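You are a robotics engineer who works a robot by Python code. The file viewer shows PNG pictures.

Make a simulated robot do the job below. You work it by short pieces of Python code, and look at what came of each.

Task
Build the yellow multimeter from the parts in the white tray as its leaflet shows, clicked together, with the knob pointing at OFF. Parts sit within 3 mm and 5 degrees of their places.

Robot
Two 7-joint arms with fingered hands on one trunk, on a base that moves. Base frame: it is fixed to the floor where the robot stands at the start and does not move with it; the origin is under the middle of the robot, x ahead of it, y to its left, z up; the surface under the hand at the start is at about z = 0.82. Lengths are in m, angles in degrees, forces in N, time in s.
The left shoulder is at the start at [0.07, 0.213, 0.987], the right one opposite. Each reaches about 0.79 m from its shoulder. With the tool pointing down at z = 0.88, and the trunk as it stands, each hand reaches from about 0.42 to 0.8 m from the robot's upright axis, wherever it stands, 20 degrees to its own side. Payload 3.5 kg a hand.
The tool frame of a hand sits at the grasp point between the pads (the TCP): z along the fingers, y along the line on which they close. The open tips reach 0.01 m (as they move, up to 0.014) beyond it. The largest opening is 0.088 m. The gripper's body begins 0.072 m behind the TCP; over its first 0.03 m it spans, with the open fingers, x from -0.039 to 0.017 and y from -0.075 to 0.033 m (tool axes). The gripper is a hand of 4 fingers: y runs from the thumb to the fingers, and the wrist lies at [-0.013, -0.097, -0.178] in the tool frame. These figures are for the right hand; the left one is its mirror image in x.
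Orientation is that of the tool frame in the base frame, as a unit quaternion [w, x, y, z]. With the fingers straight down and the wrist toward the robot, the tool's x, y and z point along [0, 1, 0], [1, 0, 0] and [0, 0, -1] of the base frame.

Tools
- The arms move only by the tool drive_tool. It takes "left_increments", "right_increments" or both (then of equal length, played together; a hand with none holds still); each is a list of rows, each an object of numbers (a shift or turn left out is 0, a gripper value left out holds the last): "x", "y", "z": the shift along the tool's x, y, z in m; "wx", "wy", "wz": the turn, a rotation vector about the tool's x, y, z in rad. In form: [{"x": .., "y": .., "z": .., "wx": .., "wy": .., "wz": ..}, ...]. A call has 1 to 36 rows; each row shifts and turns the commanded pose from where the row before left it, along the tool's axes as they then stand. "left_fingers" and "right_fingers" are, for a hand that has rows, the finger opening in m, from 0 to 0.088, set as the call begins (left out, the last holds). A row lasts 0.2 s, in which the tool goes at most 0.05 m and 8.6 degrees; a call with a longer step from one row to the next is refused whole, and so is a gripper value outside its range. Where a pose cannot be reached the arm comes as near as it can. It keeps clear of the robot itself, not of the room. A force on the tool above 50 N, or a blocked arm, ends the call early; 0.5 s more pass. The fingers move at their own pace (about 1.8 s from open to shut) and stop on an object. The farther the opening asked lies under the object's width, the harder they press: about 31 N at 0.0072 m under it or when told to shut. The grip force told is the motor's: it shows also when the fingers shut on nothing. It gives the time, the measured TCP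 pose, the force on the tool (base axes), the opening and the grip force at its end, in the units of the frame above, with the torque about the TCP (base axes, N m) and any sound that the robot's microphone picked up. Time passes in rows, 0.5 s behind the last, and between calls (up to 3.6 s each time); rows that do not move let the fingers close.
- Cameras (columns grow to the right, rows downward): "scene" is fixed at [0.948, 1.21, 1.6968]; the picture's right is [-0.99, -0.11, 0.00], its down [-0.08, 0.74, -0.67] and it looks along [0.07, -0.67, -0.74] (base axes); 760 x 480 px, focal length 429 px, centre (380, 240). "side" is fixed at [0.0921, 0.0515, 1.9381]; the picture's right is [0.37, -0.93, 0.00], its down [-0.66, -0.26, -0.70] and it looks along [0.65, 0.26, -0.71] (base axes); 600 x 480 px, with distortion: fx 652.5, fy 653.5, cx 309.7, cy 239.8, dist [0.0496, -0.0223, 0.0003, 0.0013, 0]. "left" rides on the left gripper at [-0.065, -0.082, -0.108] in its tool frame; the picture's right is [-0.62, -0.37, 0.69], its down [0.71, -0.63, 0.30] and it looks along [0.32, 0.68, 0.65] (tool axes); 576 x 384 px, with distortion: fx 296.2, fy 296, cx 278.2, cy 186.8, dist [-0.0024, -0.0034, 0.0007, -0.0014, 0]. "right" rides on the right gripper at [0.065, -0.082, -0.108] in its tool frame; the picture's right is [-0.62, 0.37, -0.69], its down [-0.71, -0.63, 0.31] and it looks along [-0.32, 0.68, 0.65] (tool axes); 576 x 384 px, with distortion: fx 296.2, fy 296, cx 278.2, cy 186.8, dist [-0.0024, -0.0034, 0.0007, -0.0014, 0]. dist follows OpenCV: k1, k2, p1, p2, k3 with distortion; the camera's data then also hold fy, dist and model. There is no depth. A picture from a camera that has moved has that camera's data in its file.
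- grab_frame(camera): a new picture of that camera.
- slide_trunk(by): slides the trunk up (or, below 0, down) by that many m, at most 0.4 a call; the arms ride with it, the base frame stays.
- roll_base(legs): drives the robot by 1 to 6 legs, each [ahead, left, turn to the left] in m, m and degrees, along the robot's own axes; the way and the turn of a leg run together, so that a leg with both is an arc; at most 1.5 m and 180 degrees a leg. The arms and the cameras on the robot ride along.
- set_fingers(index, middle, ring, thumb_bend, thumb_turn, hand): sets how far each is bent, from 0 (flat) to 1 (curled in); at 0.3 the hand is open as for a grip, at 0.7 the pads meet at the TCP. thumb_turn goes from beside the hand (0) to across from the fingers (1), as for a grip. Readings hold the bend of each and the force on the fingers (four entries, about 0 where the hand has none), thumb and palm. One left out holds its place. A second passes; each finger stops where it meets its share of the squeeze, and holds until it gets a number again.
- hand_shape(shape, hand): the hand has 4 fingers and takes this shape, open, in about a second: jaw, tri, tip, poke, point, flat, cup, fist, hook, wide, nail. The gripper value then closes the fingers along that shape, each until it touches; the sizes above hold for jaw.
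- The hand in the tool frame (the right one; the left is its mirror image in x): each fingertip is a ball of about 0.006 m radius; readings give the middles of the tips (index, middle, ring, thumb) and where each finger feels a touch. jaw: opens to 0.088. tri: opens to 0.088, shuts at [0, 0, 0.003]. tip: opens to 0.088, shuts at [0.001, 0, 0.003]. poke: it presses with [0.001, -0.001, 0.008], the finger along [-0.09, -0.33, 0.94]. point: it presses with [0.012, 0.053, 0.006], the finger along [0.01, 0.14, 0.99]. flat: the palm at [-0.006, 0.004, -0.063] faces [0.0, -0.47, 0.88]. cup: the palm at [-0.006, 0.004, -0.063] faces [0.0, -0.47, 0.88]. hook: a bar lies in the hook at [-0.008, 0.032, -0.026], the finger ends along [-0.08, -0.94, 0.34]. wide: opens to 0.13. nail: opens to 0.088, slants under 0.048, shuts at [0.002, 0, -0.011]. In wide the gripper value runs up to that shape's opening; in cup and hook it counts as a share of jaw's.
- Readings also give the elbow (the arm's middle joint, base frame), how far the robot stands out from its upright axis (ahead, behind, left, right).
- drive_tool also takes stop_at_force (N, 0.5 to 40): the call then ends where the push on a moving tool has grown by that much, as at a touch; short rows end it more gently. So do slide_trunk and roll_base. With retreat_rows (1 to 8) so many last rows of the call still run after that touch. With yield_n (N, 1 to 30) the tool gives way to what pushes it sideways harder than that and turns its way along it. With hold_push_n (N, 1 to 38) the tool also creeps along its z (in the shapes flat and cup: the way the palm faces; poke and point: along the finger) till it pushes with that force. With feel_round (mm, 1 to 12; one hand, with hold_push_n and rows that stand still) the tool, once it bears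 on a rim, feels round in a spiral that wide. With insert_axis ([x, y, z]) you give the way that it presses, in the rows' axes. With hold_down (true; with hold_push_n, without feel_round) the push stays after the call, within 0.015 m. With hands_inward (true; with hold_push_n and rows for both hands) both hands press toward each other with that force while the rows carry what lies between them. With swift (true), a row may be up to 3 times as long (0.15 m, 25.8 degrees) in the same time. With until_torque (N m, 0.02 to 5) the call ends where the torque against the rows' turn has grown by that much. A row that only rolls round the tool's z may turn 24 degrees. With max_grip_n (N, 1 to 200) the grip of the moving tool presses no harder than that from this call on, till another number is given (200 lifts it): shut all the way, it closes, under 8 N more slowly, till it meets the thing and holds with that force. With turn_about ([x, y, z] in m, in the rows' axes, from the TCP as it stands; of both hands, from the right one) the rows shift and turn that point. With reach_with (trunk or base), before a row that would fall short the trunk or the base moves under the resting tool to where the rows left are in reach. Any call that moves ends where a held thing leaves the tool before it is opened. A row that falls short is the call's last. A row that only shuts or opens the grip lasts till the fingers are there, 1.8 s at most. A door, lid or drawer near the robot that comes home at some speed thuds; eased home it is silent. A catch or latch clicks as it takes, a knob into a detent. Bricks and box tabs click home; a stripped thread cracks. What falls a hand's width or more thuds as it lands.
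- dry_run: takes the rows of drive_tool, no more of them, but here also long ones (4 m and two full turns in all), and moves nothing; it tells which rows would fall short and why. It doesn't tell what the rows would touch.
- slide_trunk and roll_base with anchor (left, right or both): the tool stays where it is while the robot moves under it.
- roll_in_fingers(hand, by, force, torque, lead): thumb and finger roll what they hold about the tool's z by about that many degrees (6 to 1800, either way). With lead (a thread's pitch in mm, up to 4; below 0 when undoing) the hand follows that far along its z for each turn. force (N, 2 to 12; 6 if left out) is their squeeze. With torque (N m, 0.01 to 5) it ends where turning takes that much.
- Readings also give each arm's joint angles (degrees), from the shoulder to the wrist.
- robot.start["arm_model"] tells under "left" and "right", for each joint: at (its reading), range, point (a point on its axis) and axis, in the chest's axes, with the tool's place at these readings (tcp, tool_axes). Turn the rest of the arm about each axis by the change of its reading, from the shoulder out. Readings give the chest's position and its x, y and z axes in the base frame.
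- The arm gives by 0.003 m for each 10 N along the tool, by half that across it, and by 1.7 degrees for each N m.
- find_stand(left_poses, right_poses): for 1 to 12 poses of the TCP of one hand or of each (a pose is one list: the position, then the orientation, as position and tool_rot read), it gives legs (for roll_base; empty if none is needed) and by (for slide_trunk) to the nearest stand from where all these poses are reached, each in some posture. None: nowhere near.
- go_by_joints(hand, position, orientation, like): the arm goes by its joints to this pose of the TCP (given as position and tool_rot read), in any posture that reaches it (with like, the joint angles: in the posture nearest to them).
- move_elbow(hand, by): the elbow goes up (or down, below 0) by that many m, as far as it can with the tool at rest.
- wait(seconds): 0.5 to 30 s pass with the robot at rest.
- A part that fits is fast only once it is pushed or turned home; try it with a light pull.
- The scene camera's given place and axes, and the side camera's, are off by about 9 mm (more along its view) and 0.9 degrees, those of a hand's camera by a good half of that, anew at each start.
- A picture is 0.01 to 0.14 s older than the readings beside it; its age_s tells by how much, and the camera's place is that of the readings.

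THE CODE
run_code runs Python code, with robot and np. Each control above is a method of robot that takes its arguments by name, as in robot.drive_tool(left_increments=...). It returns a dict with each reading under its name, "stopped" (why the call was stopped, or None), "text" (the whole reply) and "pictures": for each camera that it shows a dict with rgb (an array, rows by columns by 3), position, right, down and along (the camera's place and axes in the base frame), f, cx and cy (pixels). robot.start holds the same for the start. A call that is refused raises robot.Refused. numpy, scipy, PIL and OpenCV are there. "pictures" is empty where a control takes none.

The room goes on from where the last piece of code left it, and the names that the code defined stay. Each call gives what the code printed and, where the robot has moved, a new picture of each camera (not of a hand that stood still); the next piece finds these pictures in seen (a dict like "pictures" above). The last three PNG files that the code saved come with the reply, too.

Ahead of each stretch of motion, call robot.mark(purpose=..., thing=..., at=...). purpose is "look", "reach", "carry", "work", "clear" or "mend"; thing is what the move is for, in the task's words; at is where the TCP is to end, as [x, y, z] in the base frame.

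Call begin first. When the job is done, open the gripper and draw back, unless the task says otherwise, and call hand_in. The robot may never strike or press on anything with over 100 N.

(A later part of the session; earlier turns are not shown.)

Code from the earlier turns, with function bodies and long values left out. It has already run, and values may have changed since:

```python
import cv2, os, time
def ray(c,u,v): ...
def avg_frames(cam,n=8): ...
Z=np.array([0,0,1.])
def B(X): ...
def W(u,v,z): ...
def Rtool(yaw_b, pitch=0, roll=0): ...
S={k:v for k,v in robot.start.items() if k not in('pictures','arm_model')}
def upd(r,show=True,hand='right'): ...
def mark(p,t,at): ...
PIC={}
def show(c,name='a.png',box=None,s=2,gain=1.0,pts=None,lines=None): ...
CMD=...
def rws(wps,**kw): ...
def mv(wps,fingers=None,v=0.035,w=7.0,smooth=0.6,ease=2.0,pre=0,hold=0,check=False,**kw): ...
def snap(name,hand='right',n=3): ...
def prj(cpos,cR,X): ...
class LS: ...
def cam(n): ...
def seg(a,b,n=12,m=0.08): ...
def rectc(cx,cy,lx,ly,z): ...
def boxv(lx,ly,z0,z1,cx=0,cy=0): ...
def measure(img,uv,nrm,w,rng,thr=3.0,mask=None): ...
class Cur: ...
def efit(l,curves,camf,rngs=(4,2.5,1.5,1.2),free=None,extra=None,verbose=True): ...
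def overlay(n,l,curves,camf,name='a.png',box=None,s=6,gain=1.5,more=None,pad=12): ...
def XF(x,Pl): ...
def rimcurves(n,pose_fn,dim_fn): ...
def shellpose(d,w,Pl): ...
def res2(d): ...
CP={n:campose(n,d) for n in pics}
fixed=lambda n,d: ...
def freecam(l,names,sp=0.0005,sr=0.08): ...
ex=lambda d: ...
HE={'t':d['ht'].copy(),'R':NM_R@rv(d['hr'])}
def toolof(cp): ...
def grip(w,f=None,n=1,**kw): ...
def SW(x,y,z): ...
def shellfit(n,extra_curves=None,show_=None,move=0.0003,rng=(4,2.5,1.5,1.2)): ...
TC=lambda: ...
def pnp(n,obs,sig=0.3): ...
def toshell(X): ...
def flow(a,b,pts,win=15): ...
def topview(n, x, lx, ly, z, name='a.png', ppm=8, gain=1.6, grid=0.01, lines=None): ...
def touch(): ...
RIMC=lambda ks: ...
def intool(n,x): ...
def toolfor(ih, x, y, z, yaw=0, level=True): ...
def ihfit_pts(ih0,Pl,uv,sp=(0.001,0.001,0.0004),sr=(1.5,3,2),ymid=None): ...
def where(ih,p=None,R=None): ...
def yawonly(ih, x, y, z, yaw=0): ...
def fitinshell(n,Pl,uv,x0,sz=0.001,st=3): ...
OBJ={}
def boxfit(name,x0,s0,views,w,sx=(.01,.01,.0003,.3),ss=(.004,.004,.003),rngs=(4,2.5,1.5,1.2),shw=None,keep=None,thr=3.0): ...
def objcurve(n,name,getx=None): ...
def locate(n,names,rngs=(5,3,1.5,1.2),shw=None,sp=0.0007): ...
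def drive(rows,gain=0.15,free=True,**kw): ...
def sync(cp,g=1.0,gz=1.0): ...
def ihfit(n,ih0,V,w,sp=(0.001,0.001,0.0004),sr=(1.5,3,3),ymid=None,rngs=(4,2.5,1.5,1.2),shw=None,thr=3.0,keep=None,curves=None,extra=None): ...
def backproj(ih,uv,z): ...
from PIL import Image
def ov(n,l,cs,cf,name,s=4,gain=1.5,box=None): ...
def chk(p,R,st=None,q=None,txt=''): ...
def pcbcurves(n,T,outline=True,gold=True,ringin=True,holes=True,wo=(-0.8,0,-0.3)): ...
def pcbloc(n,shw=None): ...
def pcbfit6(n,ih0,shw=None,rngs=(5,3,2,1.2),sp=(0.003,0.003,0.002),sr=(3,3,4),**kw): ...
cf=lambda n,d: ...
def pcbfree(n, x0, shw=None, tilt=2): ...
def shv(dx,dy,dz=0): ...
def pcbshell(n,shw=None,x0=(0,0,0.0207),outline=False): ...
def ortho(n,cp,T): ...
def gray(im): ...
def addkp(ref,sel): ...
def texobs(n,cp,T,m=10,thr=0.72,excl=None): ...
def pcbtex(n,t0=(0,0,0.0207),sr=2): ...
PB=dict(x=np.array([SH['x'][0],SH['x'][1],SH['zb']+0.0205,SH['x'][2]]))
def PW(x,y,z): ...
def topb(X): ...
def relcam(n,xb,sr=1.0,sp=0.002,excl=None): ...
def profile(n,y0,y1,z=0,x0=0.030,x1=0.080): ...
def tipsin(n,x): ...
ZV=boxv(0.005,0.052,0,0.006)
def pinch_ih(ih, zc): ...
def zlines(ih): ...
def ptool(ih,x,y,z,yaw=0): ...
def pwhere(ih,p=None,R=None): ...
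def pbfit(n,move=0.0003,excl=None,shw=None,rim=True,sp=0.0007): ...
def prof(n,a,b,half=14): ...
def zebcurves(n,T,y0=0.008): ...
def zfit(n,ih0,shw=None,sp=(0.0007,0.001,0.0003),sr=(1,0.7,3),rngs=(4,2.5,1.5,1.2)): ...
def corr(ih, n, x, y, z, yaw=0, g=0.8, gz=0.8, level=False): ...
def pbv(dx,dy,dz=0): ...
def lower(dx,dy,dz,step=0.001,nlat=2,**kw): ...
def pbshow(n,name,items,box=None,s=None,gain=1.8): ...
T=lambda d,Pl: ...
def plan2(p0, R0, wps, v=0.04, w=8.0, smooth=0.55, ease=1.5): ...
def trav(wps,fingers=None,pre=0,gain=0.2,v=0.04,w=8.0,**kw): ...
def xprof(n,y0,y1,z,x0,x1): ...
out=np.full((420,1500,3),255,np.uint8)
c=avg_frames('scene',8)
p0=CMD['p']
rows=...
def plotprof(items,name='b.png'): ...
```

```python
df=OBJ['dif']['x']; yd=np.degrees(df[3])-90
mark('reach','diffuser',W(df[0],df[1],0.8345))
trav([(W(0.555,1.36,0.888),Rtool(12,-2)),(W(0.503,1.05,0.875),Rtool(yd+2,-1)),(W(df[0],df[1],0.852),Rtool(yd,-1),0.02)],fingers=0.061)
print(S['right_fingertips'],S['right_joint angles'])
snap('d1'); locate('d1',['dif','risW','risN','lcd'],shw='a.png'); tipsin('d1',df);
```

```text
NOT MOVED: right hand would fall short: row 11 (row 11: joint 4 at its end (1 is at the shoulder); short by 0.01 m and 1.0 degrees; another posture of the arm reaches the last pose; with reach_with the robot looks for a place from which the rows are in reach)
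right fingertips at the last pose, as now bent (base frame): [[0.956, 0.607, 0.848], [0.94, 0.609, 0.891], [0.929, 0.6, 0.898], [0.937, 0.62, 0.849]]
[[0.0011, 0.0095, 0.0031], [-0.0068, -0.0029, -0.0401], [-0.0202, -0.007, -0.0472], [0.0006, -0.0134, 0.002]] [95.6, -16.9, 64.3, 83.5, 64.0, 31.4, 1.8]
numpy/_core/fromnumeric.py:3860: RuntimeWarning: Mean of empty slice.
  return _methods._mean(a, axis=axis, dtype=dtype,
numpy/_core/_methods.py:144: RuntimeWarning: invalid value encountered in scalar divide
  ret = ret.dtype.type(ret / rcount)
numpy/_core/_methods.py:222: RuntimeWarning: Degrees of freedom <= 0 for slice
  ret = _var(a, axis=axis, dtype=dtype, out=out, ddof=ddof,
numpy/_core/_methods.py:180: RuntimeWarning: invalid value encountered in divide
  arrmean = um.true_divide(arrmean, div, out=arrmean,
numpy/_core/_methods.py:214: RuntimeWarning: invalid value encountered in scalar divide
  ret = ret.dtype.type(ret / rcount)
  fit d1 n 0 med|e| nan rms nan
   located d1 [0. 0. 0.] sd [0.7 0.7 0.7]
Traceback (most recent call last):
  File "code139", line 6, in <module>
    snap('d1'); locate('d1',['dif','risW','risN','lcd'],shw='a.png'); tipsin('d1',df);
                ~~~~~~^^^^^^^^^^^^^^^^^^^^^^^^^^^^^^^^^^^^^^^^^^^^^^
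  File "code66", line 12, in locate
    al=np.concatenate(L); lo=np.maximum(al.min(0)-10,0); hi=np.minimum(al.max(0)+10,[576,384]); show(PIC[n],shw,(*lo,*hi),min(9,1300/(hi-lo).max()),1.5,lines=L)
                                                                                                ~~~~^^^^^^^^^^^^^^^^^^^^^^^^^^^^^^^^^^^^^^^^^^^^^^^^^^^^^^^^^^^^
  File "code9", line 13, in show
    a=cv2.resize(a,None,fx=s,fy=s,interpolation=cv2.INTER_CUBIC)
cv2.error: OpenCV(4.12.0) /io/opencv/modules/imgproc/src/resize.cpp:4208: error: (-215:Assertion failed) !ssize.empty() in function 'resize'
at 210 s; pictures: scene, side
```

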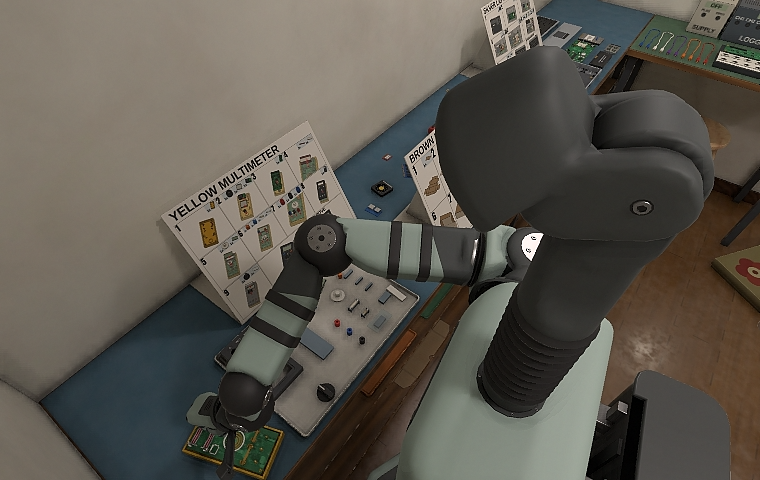

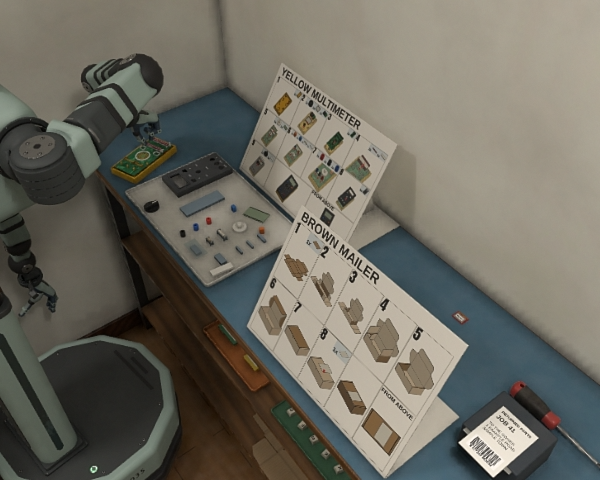

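```python
def trav(wps,fingers=None,pre=0,gain=0.2,v=0.04,w=8.0,**kw):
    rows=[{}]*pre+plan2(CMD['p'],CMD['R'],wps,v=v,w=w)[0]
    t=robot.dry_run(right_increments=rows)['text']
    if 'every row is in reach' not in t: raise RuntimeError('NOT MOVED: '+t[:400])
    if fingers is not None: kw['right_fingers']=fingers
    return drive(rows,gain=gain,**kw)
for z in (0.835,0.85,0.86): chk(W(df[0],df[1],z),Rtool(yd,-1))
trav([(W(0.56,1.36,0.885),Rtool(13,-2)),(W(0.535,1.08,0.868),Rtool(2,-1)),(W(df[0],df[1],0.850),Rtool(yd,-1),0.03)],fingers=0.061)
print(S['right_fingertips'],S['right_joint angles'])
snap('d1'); locate('d1',['dif','risW','risN','lcd'],shw='a.png'); tipsin('d1',df);
```

```text
[ 87.  89.  44. 138.   8.  57. -72.] err 0.0mm 0.0deg elbow [0.295 0.794 1.182] wrist [0.397 1.011 1.011]
 [ 89.  91.  48. 140.  19.  57. -65.] err 0.0mm 0.0deg elbow [0.286 0.792 1.185] wrist [0.397 1.011 1.026]
 [ 91.  92.  51. 141.  27.  57. -59.] err 0.0mm 0.0deg elbow [0.284 0.791 1.187] wrist [0.397 1.011 1.036]
t 214.4 stop None | right B [0.4975 1.0128 0.8492] yaw -6.3 F [-0.2, -0.6, 0.0] w 0.0577 gf 0.2
    right joints allow a turn about the tool's z of: [0.0, -130.0]
   cmd [0.4978 1.0122 0.85  ] meas-cmd mm [-0.3  0.6 -0.8] deg [0.12 0.17 0.23] chest z 1.2034
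[[0.0, 0.0364, 0.003], [-0.0068, -0.0029, -0.0401], [-0.0202, -0.007, -0.0472], [0.0007, -0.0366, 0.0021]] [106.9, 93.0, 30.6, 140.3, 18.6, 57.0, -66.8]
  fit d1 n 177 med|e| 0.21 rms 0.26
   located d1 [ 0.68 -1.5  -1.28] sd [0.07 0.14 0.16]
   tips in part: index [ -1.2 -37.7  19.9] thumb [-0.6 35.3 19.7] []
at 214 s; pictures: scene, right, side, a.png
```

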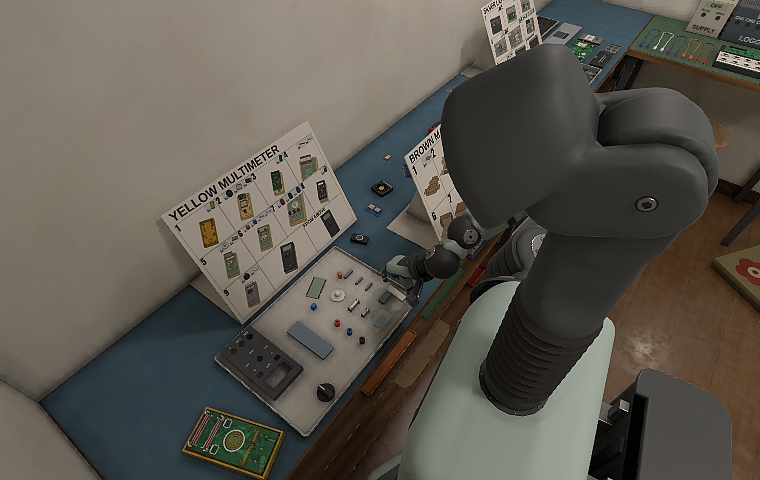

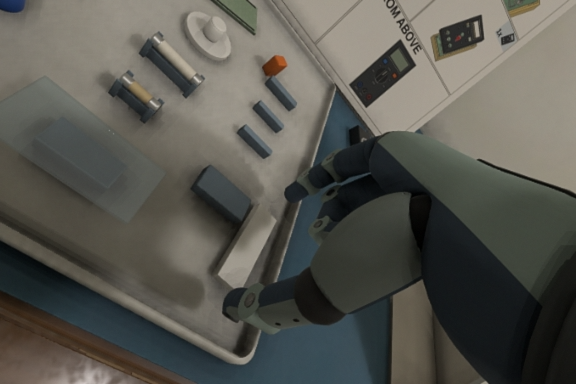

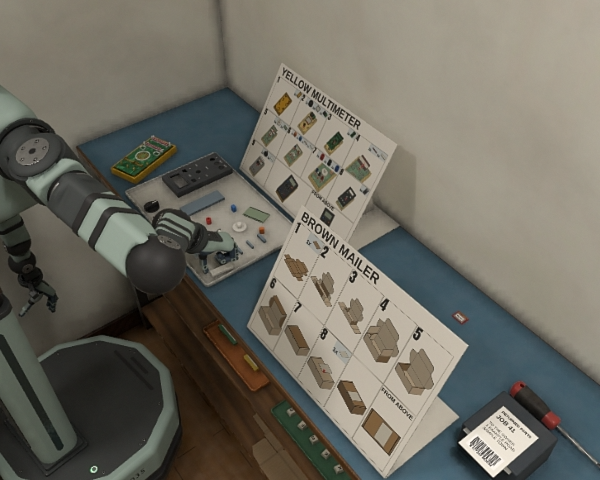

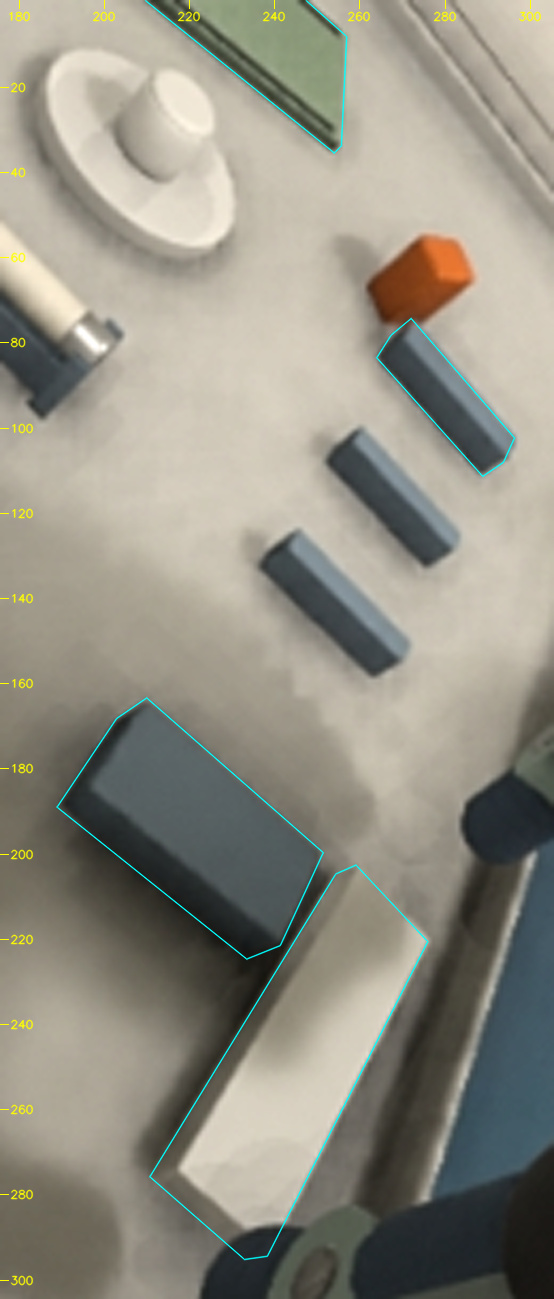

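```python
for h in (0,0.003,0.004,0.005): print(h,prj(*CP['d1'],XF(df,[[0.008,0.026,h]])).round(1))
l=LS(); l.add('x',df,[.001,.001,1e-5,.02]); l.add('h',[0.0045],0.002); cf=freecam(l,['d1','b1','b3'],0.0003,0.05)
cs=[]
for n in ['b1','b3','d1']:
    r=lambda d:rectc(0,0,0.016,0.052,d['h'][0])
    for i in range(4):
        if n!='d1' and i==3: w=(-0.4,-0.3,-0.3) if False else None
        else: w=(0.4,0.3,0.3)
        cs.append(Cur(n,lambda d,i=i:XF(d['x'],seg(r(d)[i],r(d)[(i+1)%4],14,0.1)),w))
cs.append(Cur('d1',lambda d:XF(d['x'],seg([0.008,0.026,0],[-0.008,0.026,0],10,0.1)),(0.4,0.3,0.3),thr=1.5))
cs+=[objcurve(n,'risW') for n in ['d1','b1','b3']]
d=efit(l,cs,cf,rngs=(2,1.5,1.2)); print(d['x'],d['h'],l.sd['h'])
show(PIC['d1'],'a.png',(200,255,250,300),16,1.8)
```

```text
0 [[210.6 275.9]]
0.003 [[214.1 275.1]]
0.004 [[215.2 274.8]]
0.005 [[216.4 274.5]]
  fit b1 n 123 med|e| 0.12 rms 0.21
  fit b3 n 127 med|e| 0.13 rms 0.19
  fit d1 n 88 med|e| 0.19 rms 0.36
[0.4977 1.012  0.8249 1.4582] [0.0048] [0.0001]
at 214 s; pictures: a.png
```

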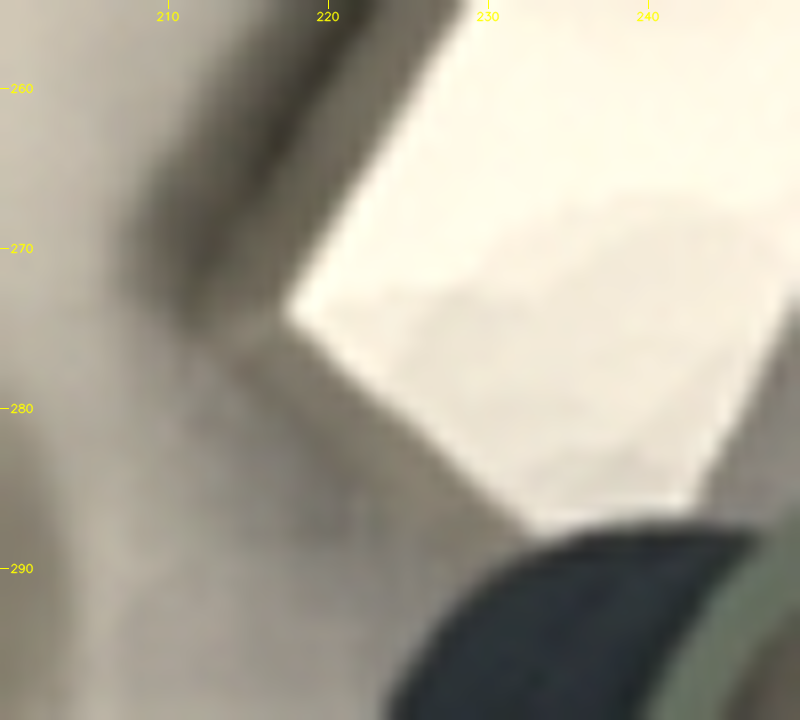

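```python
OBJ['dif']['s'][2]=0.0049; df=OBJ['dif']['x']=d['x'].copy(); OBJ['dif']['s'][:2]=[0.016,0.052]
sync(CP['d1'],0.5,0.5)
R=Rtool(yd,-0.7); p1=W(df[0],df[1],0.8248+0.0125)
rows=rws([(p1,R)],v=0.006,ease=1); dd=R.T@(-Z)*0.001; rows+=[dict(x=float(dd[0]),y=float(dd[1]),z=float(dd[2]))]*6
drive(rows,free=False,stop_at_force=2.0); print(S['right_fingertips'])
snap('d2'); locate('d2',['dif','risW','risN']); tipsin('d2',df);
```

```text
sync mm [ 1.14 -1.54 -2.55] deg [0.35 0.03 0.04]
t 216.8 stop stopped in row 9 (right hand): the force on the tool changed by as much as was asked; the commanded pose now lies on the row's line, as far along as the tool got | right B [0.4977 1.0112 0.8324] yaw -6.4 F [0.0, -0.6, 0.8] w 0.0577 gf 0.1
    right joints allow a turn about the tool's z of: [0.0, -130.0] | stopped in row 9 (right hand): the force on the tool changed by as much as was asked; the commanded pose now lies on the row's line, as far along as the tool got
   cmd [0.4977 1.012  0.8323] meas-cmd mm [ 0.1 -0.8  0.1] deg [ 0.09 -0.13  0.12] chest z 1.2034
[[0.0, 0.0364, 0.003], [-0.0068, -0.0029, -0.0401], [-0.0202, -0.007, -0.0472], [0.0007, -0.0366, 0.0021]]
  fit d2 n 158 med|e| 0.24 rms 0.27
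   located d2 [-0.84 -0.07  0.59] sd [0.08 0.14 0.14]
   tips in part: index [  0.  -36.5   5.9] thumb [ 0.6 36.5  6. ] []
at 217 s; pictures: scene, right, side
```

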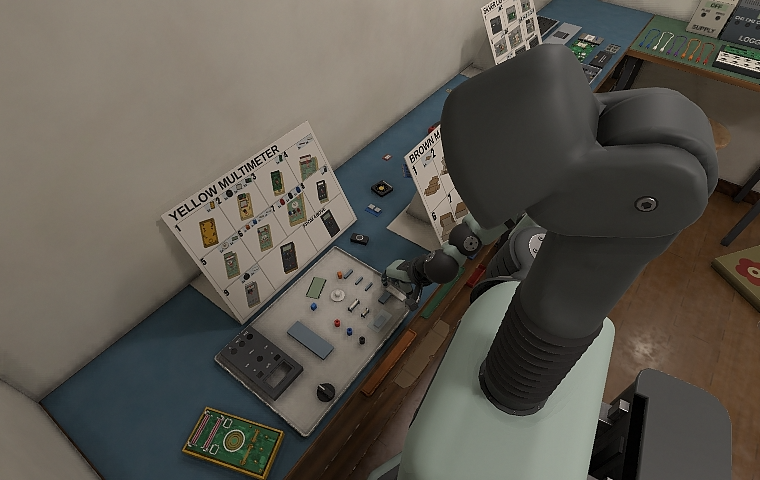

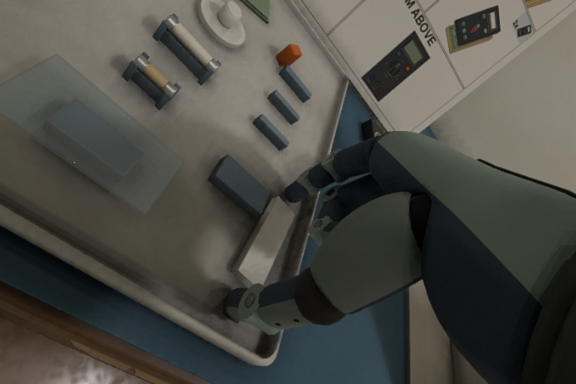

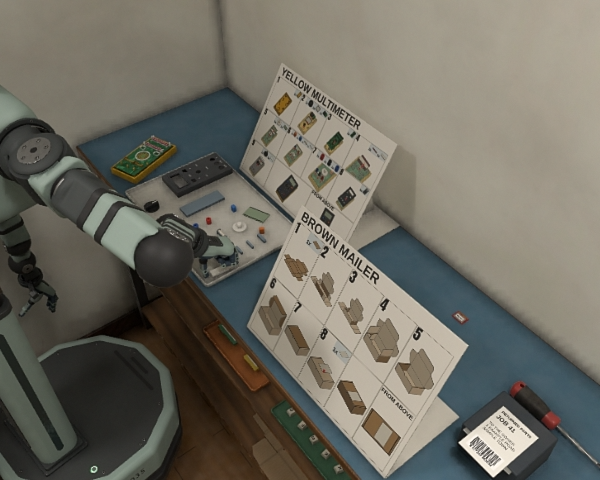

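```python
grip(0.0,3,n=4,hold_push_n=2.0); print(touch())
snap('d3'); locate('d3',['risW','risN']); tipsin('d3',df)
DV=boxv(0.016,0.052,0,0.0049)
def difcurves(n,T,w=(0.4,0.3,0.3),sides=(0,1,2,3)):
    r=rectc(0,0,0.016,0.052,0.0049); return [Cur(n,lambda d,i=i:T(d,seg(r[i],r[(i+1)%4],16,0.06)),w) for i in sides]
ihd=ihfit('d3',intool('d3',df),None,None,sp=(0.001,0.001,0.0004),sr=(1,2,3),curves=difcurves,shw='a.png')
print('tips in part',((np.array(S['right_fingertips'])-ihd[0])@ihd[1]*1e3).round(1)[[0,3]])
```

```text
t 218.3 stop None | right B [0.4984 1.0138 0.8343] yaw -6.4 F [-0.5, 0.7, 0.7] w 0.0474 gf 2.9
    right joints allow a turn about the tool's z of: [0.0, -130.0]
   cmd [0.4977 1.012  0.8342] meas-cmd mm [0.8 1.8 0.1] deg [ 0.09 -0.13  0.12] chest z 1.2034
   tips [[-0.0001, 0.0268, 0.0032], [-0.0069, -0.0035, -0.0449], [-0.0208, -0.0045, -0.0506], [-0.0007, -0.0333, 0.0022]] ff [2.7, 0.0, 0.0, 0.1, 2.9, 0.0]
['right_touch: [[0.0004, 0.0239, 0.005], -, -, [0.0001, -0.0272, 0.0039]]']
  fit d3 n 91 med|e| 0.22 rms 0.30
   located d3 [-0.94 -1.15 -0.01] sd [0.15 0.18 0.28]
   tips in part: index [  0.2 -27.3   6.3] thumb [-0.5 32.8  6.5] ['right_touch: [[0.0004, 0.0239, 0.005], -, -, [0.0001, -0.0272, 0.0039]]']
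  fit d3 n 25 med|e| 0.10 rms 0.11
   in hand [-0.41 -2.2   9.29] [-0.55  0.93 -0.39] sd [0.26 0.41 0.38] [0.9  0.73 0.58]
tips in part [[  0.2 -29.    6.2]
 [  0.   31.1   7. ]]
at 218 s; pictures: scene, right, side, a.png
```

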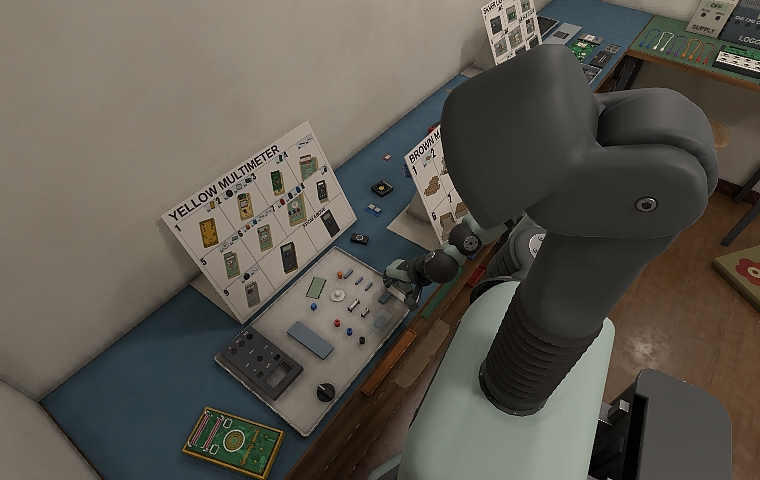

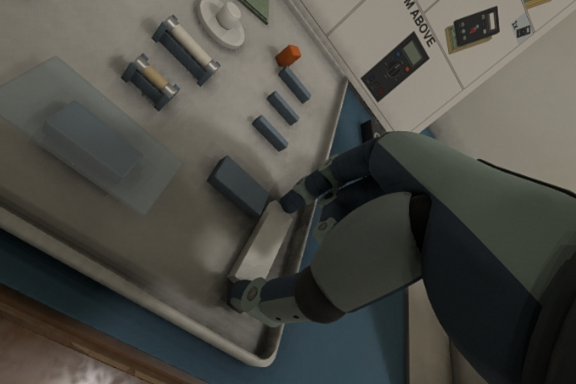

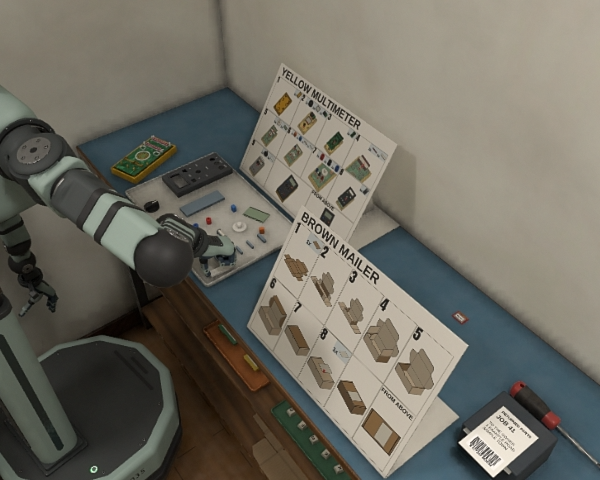

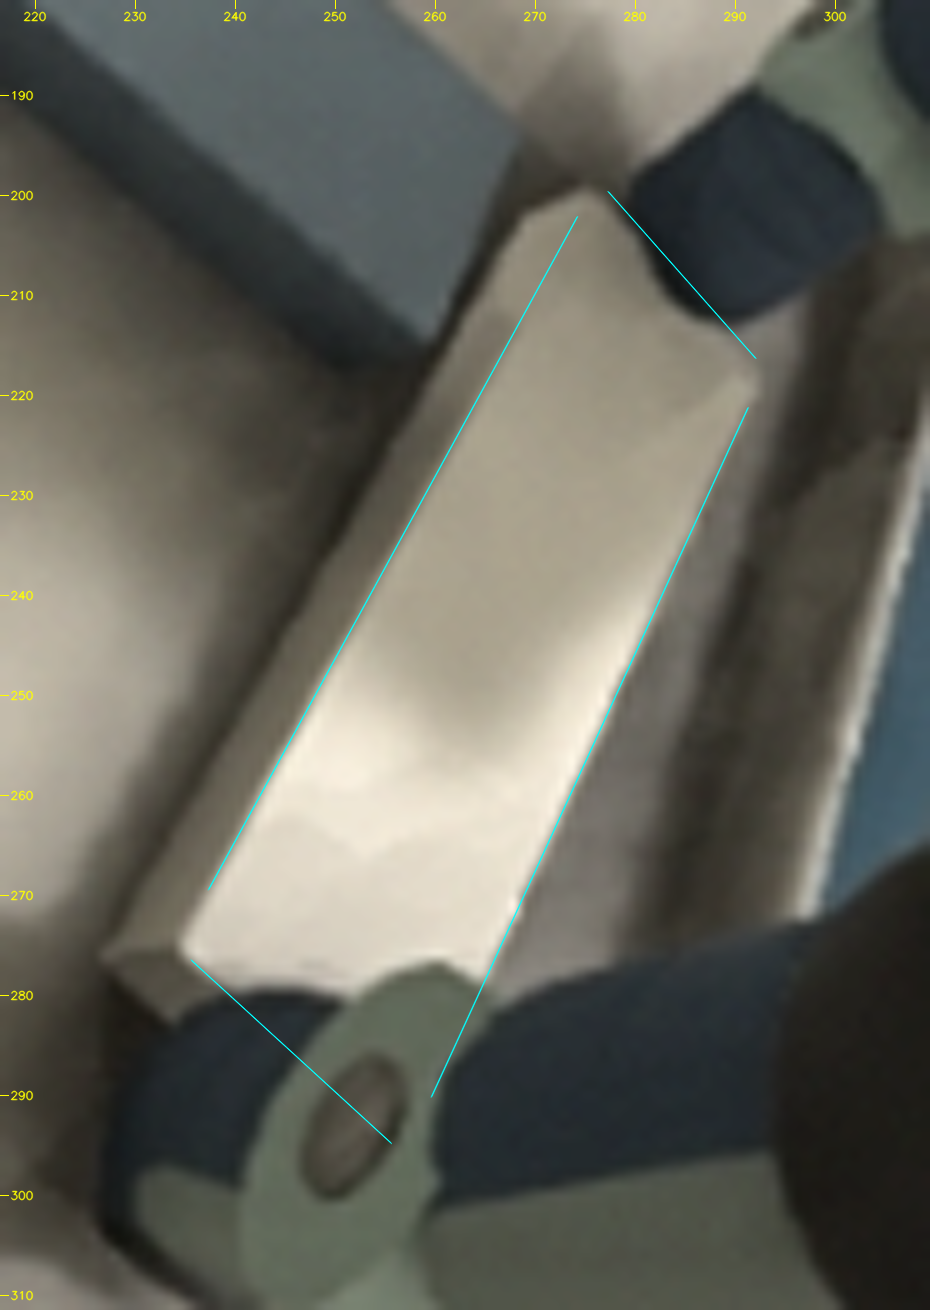

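```python
mark('carry','diffuser',PW(0.054,0,0.009))
mv([(CMD['p']+Z*0.016,CMD['R'])],v=0.006,gain=0.3); print(S['right_fingertips'],touch())
snap('d4'); ihd=ihfit('d4',ihd,None,None,sp=(0.001,0.001,0.0006),sr=(1,4,2),curves=difcurves,shw='a.png')
print('tips in part',((np.array(S['right_fingertips'])-ihd[0])@ihd[1]*1e3).round(1)[[0,3]])
```

```text
t 219.7 stop stopped in row 5 (right hand): the held thing left the tool; the commanded pose is now the measured one | right B [0.4964 1.011  0.8459] yaw -6.4 F [-0.4, 0.3, 0.1] w 0.0268 gf 0.0
    right joints allow a turn about the tool's z of: [0.0, -130.0] | stopped in row 5 (right hand): the held thing left the tool; the commanded pose is now the measured one
   cmd [0.4977 1.012  0.8459] meas-cmd mm [-1.2 -0.9  0. ] deg [ 0.09 -0.13  0.12] chest z 1.2034
[[-0.0001, 0.0174, 0.0024], [-0.0075, -0.0024, -0.0397], [-0.0213, -0.0065, -0.0464], [-0.0003, -0.0217, 0.0027]] []
  fit d4 n 4 med|e| 0.49 rms 0.67
   in hand [-0.17 -2.21  9.41] [ 0.26  3.95 -1.66] sd [0.41 1.   0.56] [0.99 1.55 1.75]
tips in part [[ -0.  -19.6   7.1]
 [  1.1  19.5   6.5]]
at 220 s; pictures: scene, right, side, a.png
```

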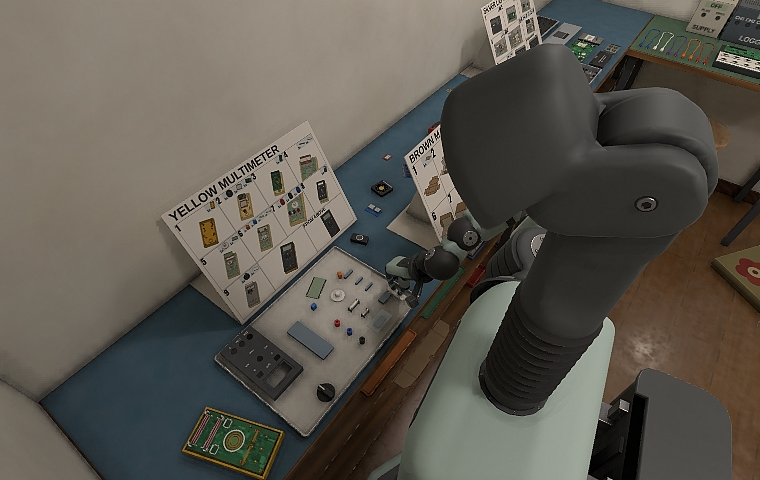

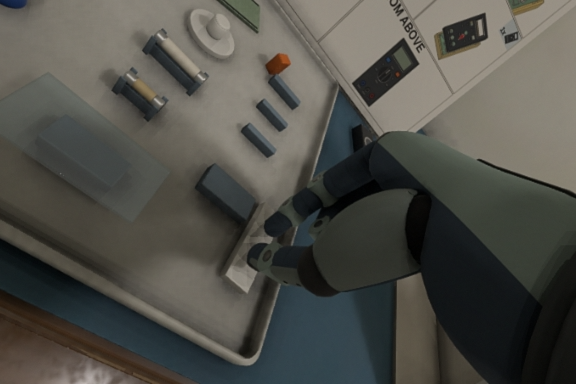

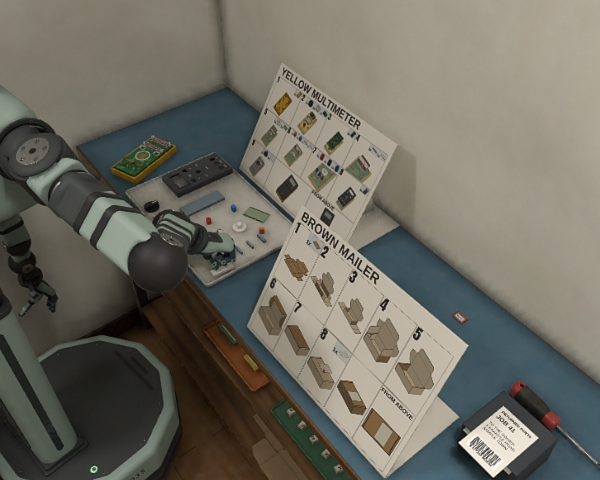

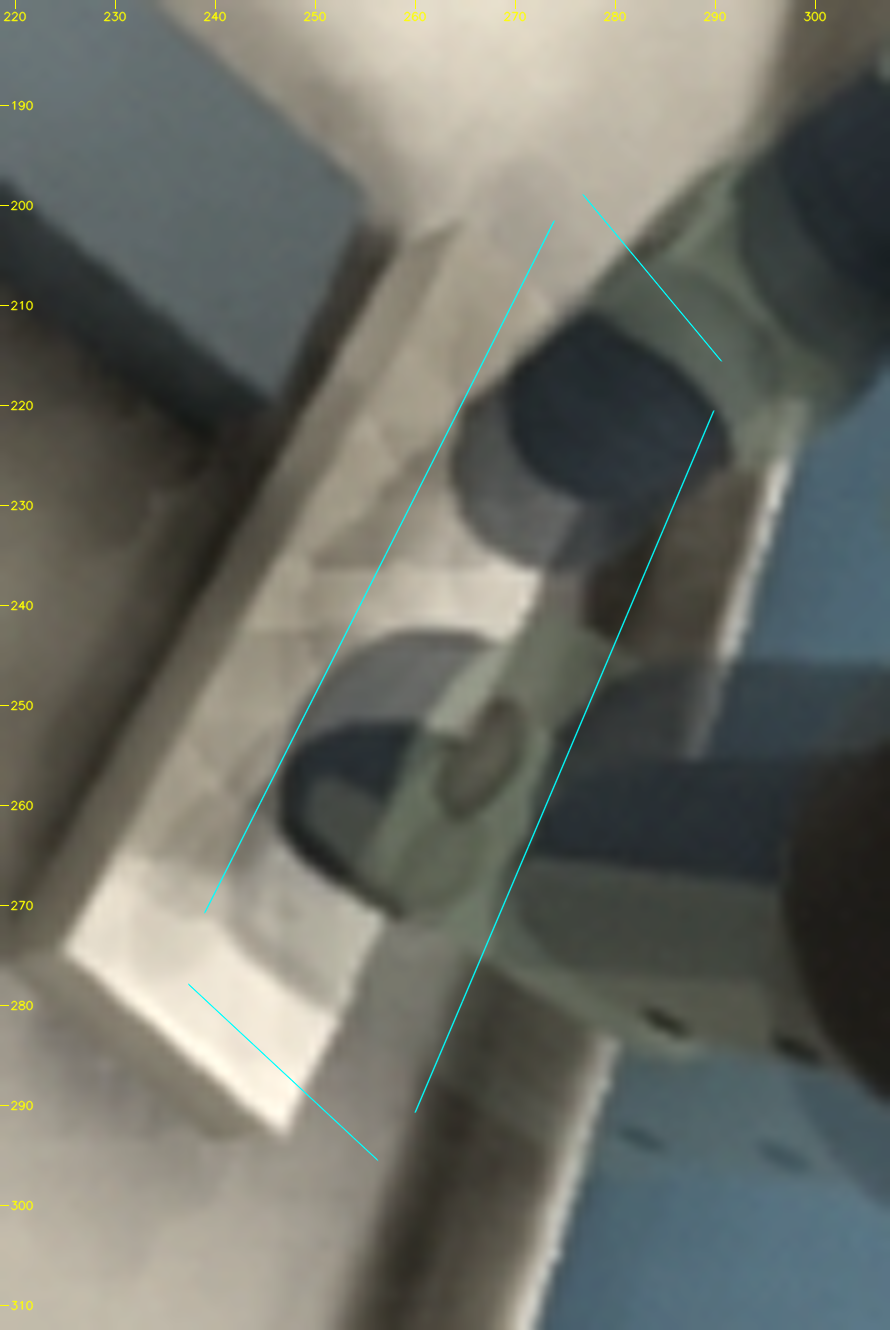

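```python
mark('mend','diffuser',W(df[0],df[1],0.825))
upd(robot.hand_shape(shape='nail',hand='right'))
grip(0.054,5); print(S['right_bend'])
snap('d5'); locate('d5',['risW','risN'])
def diffit(n,x0,shw=None,tilt=0.01):
    l=LS(); l.add('x',x0,[.004,.004,1e-4,.1]); T=lambda d,P:XF(d['x'],P); cs=difcurves(n,T)
    d=efit(l,cs,fixed,rngs=(7,4,2,1.2)); print('   dif',d['x'].round(4),'yaw %.1f'%np.degrees(d['x'][3]))
    if shw: ov(n,l,cs,fixed,shw,6,1.7,(190,160,360,350))
    return d['x'].copy()
df=diffit('d5',df+[-0.003,0,0,0],'a.png'); tipsin('d5',df);
```

```text
t 221.3 stop None | right B [0.4964 1.011  0.846 ] yaw -6.4 F [1.1, 0.5, 0.7] w 0.0791 gf 0.1
t 222.9 stop None | right B [0.4964 1.011  0.8459] yaw -6.4 F [0.1, -0.2, -0.1] w 0.056 gf 0.0
    right joints allow a turn about the tool's z of: [0.0, -130.0]
   cmd [0.4977 1.012  0.8459] meas-cmd mm [-1.3 -1.   0. ] deg [ 0.09 -0.13  0.12] chest z 1.2034
   tips [[0.0001, 0.0293, -0.0057], [-0.0068, -0.0029, -0.0419], [-0.0209, -0.0066, -0.0495], [0.0, -0.0295, -0.0071]] ff [0.1, 0.1, 0.0, 0.0, 0.1, 0.1]
[0.53, 0.95, 0.97, 0.38, 1.0]
  fit d5 n 85 med|e| 0.25 rms 0.26
   located d5 [ 0.83 -0.25 -0.95] sd [0.14 0.17 0.28]
  fit d5 n 53 med|e| 0.12 rms 0.10
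   dif [0.4989 1.0108 0.8249 1.4784] yaw 84.7
   tips in part: index [  0.4 -28.7  26.1] thumb [ 1.6 30.1 26.8] []
at 223 s; pictures: scene, right, side, a.png
```

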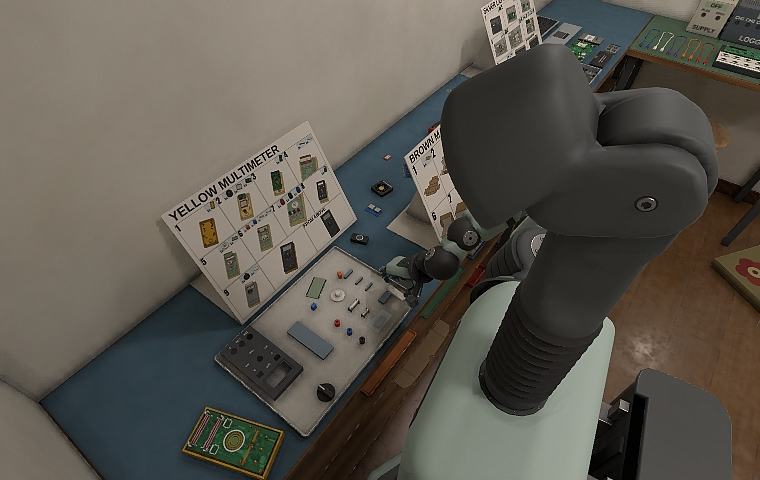

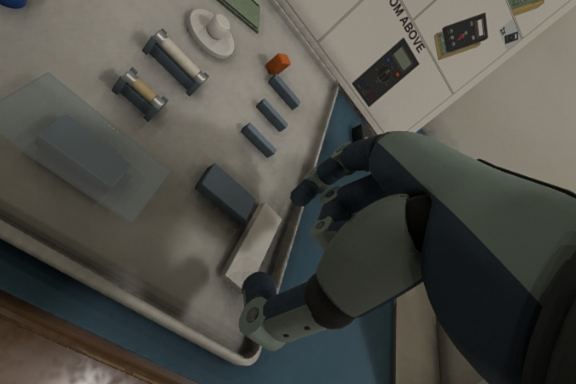

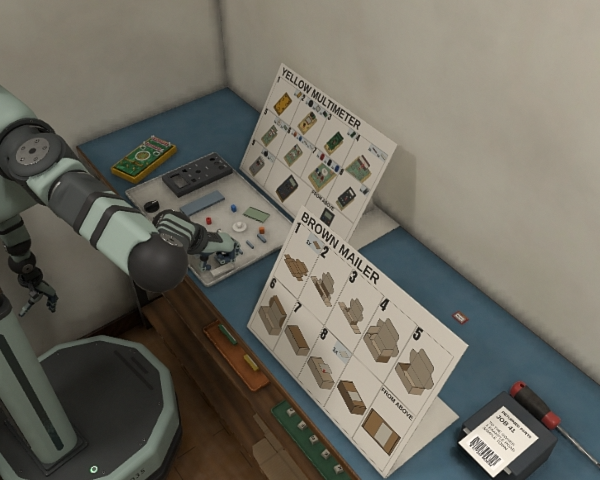

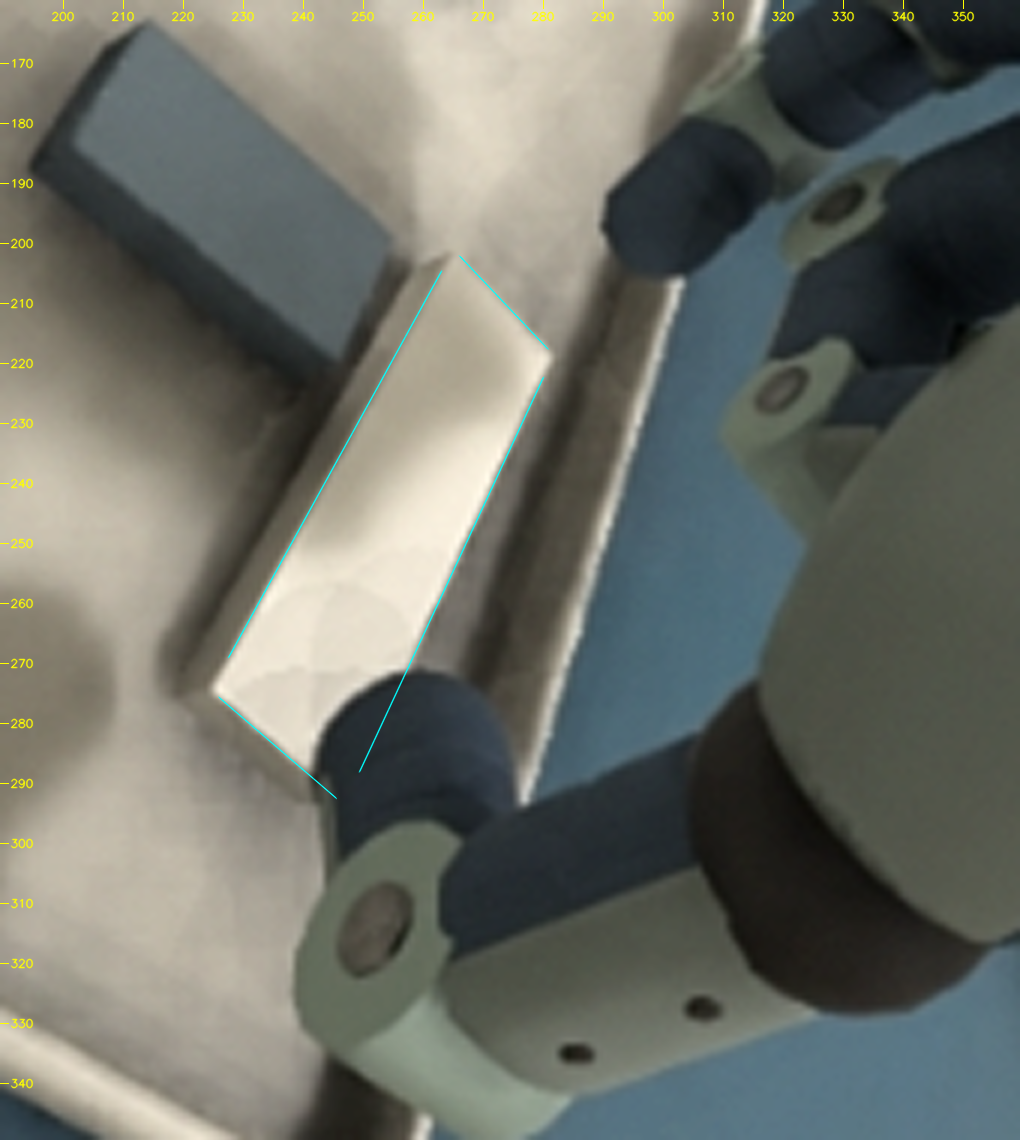

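```python
def toolhit(u,v,x):
    r=ray(TC(),u,v); o=HE['t']; return o+r*(x-o[0])/r[0]
for nm,n,k,uv in [('thumb tip','d3',3,(252,293)),('thumb tip closed','z10',3,(269.5,250.5)),('thumb nail54','d5',3,(252,314.5)),('thumb nail14','n1',3,(262.3,278.5)),('index tipclosed','z10',0,(283,205.5)),('index nail54','d5',0,(309,173.5)),('index nail14','n1',0,(301.3,185.7))]:
    t=PIC[n]['tips'][k]
    for off in (0.0065,0.008):
        j=toolhit(*uv,t[0]+off); dd=t-j; print(nm,off,'joint',(j*1e3).round(1),'len %.1f slant %.0f'%(np.hypot(dd[1],dd[2])*1e3,np.degrees(np.arctan2(abs(dd[1]),dd[2]))))
show(PIC['n1'],'a.png',(270,175,325,235),14,2.6); show(PIC['p9'],'b.png',(205,275,275,340),13,2.6)
```

```text
thumb tip 0.0065 joint [  5.8 -37.7 -13.2] len 16.0 slant 16
thumb tip 0.008 joint [  7.3 -38.9 -15.5] len 18.6 slant 18
thumb tip closed 0.0065 joint [  6.5 -16.8 -12. ] len 17.3 slant 29
thumb tip closed 0.008 joint [  8.  -18.5 -14.4] len 20.3 slant 30
thumb nail54 0.0065 joint [  6.5 -47.4 -20.4] len 22.3 slant 53
thumb nail54 0.008 joint [  8.  -48.4 -22.6] len 24.4 slant 51
thumb nail14 0.0065 joint [  8.5 -33.8 -19.5] len 22.4 slant 65
thumb nail14 0.008 joint [ 10.  -35.1 -21.8] len 24.6 slant 61
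index tipclosed 0.0065 joint [ 7.5 14.  -5.9] len 13.6 slant 43
index tipclosed 0.008 joint [ 9.  11.4 -8.5] len 14.2 slant 28
index nail54 0.0065 joint [  6.6  38.6 -13.7] len 12.3 slant 50
index nail54 0.008 joint [  8.1  35.5 -16. ] len 12.0 slant 31
index nail14 0.0065 joint [  7.8  26.2 -14. ] len 14.0 slant 72
index nail14 0.008 joint [  9.3  23.3 -16.4] len 12.4 slant 57
at 223 s; pictures: a.png, b.png
```

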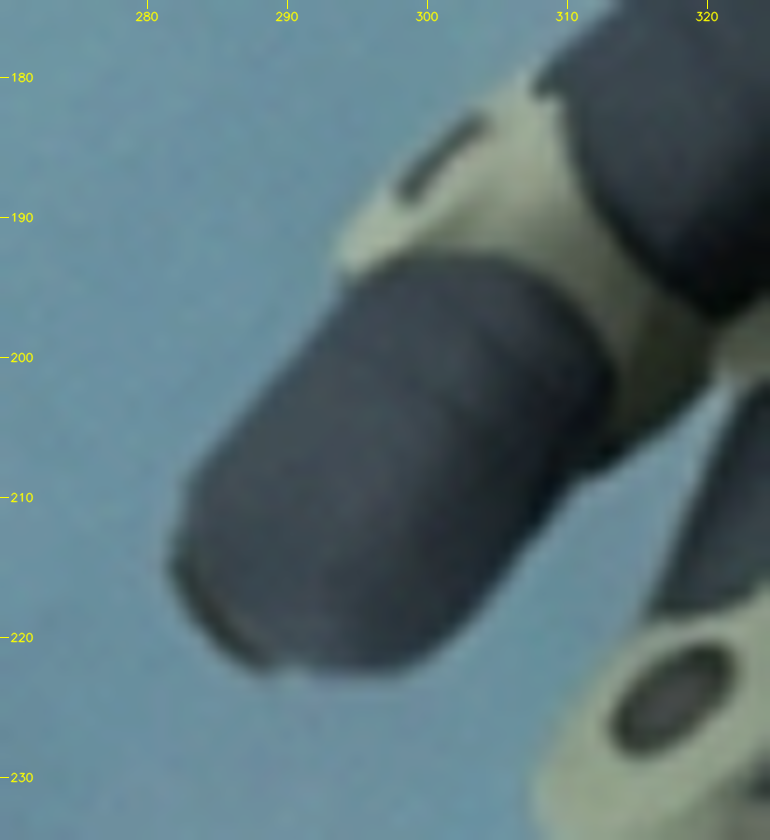

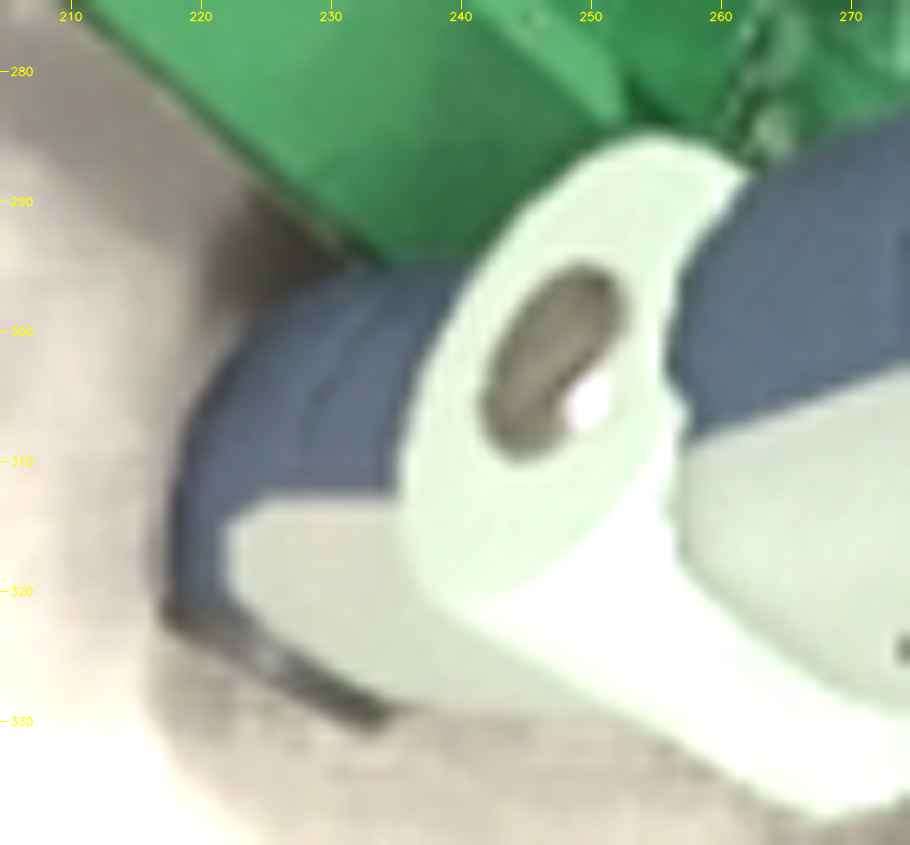

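```python
t=PIC['n1']['tips'][0]
for uv,dx in [((281.5,214.5),0.003),((281.5,214.5),0.004),((285,220),0),((289,222.5),-0.002),((289,222.5),-0.004)]: print('index n1',uv,((toolhit(*uv,t[0]+dx)-t)*1e3).round(1))
t=PIC['p9']['tips'][3]
for uv,dx in [((217,322),0.004),((217,322),0.003),((225,327),0),((233.5,330.5),-0.004),((233.5,330.5),-0.003)]: print('thumb p9',uv,((toolhit(*uv,t[0]+dx)-t)*1e3).round(1))
print(prj(HE['t'],HE['R'],t))
Image.fromarray(np.hstack([topview(n,[0.49,1.04,0.8248,0],(-0.055,0.07),(-0.06,0.075),0,None,ppm=5,gain=1.3) for n in ['d1','b4']])).save('a.png')
```

```text
index n1 (281.5, 214.5) [ 3.  -1.7  6.3]
index n1 (281.5, 214.5) [ 4.  -3.2  4.6]
index n1 (285, 220) [-0.  -3.1  5.5]
index n1 (289, 222.5) [-2.  -3.6  4.1]
index n1 (289, 222.5) [-4.  -0.7  7.2]
thumb p9 (217, 322) [ 4.  -7.   1.7]
thumb p9 (217, 322) [ 3.  -6.4  3.5]
thumb p9 (225, 327) [ 0.  -6.8  0.9]
thumb p9 (233.5, 330.5) [-4.  -6.   0.2]
thumb p9 (233.5, 330.5) [-3.  -6.6 -1.4]
[[234.0915 311.6275]]
at 223 s; pictures: a.png
```

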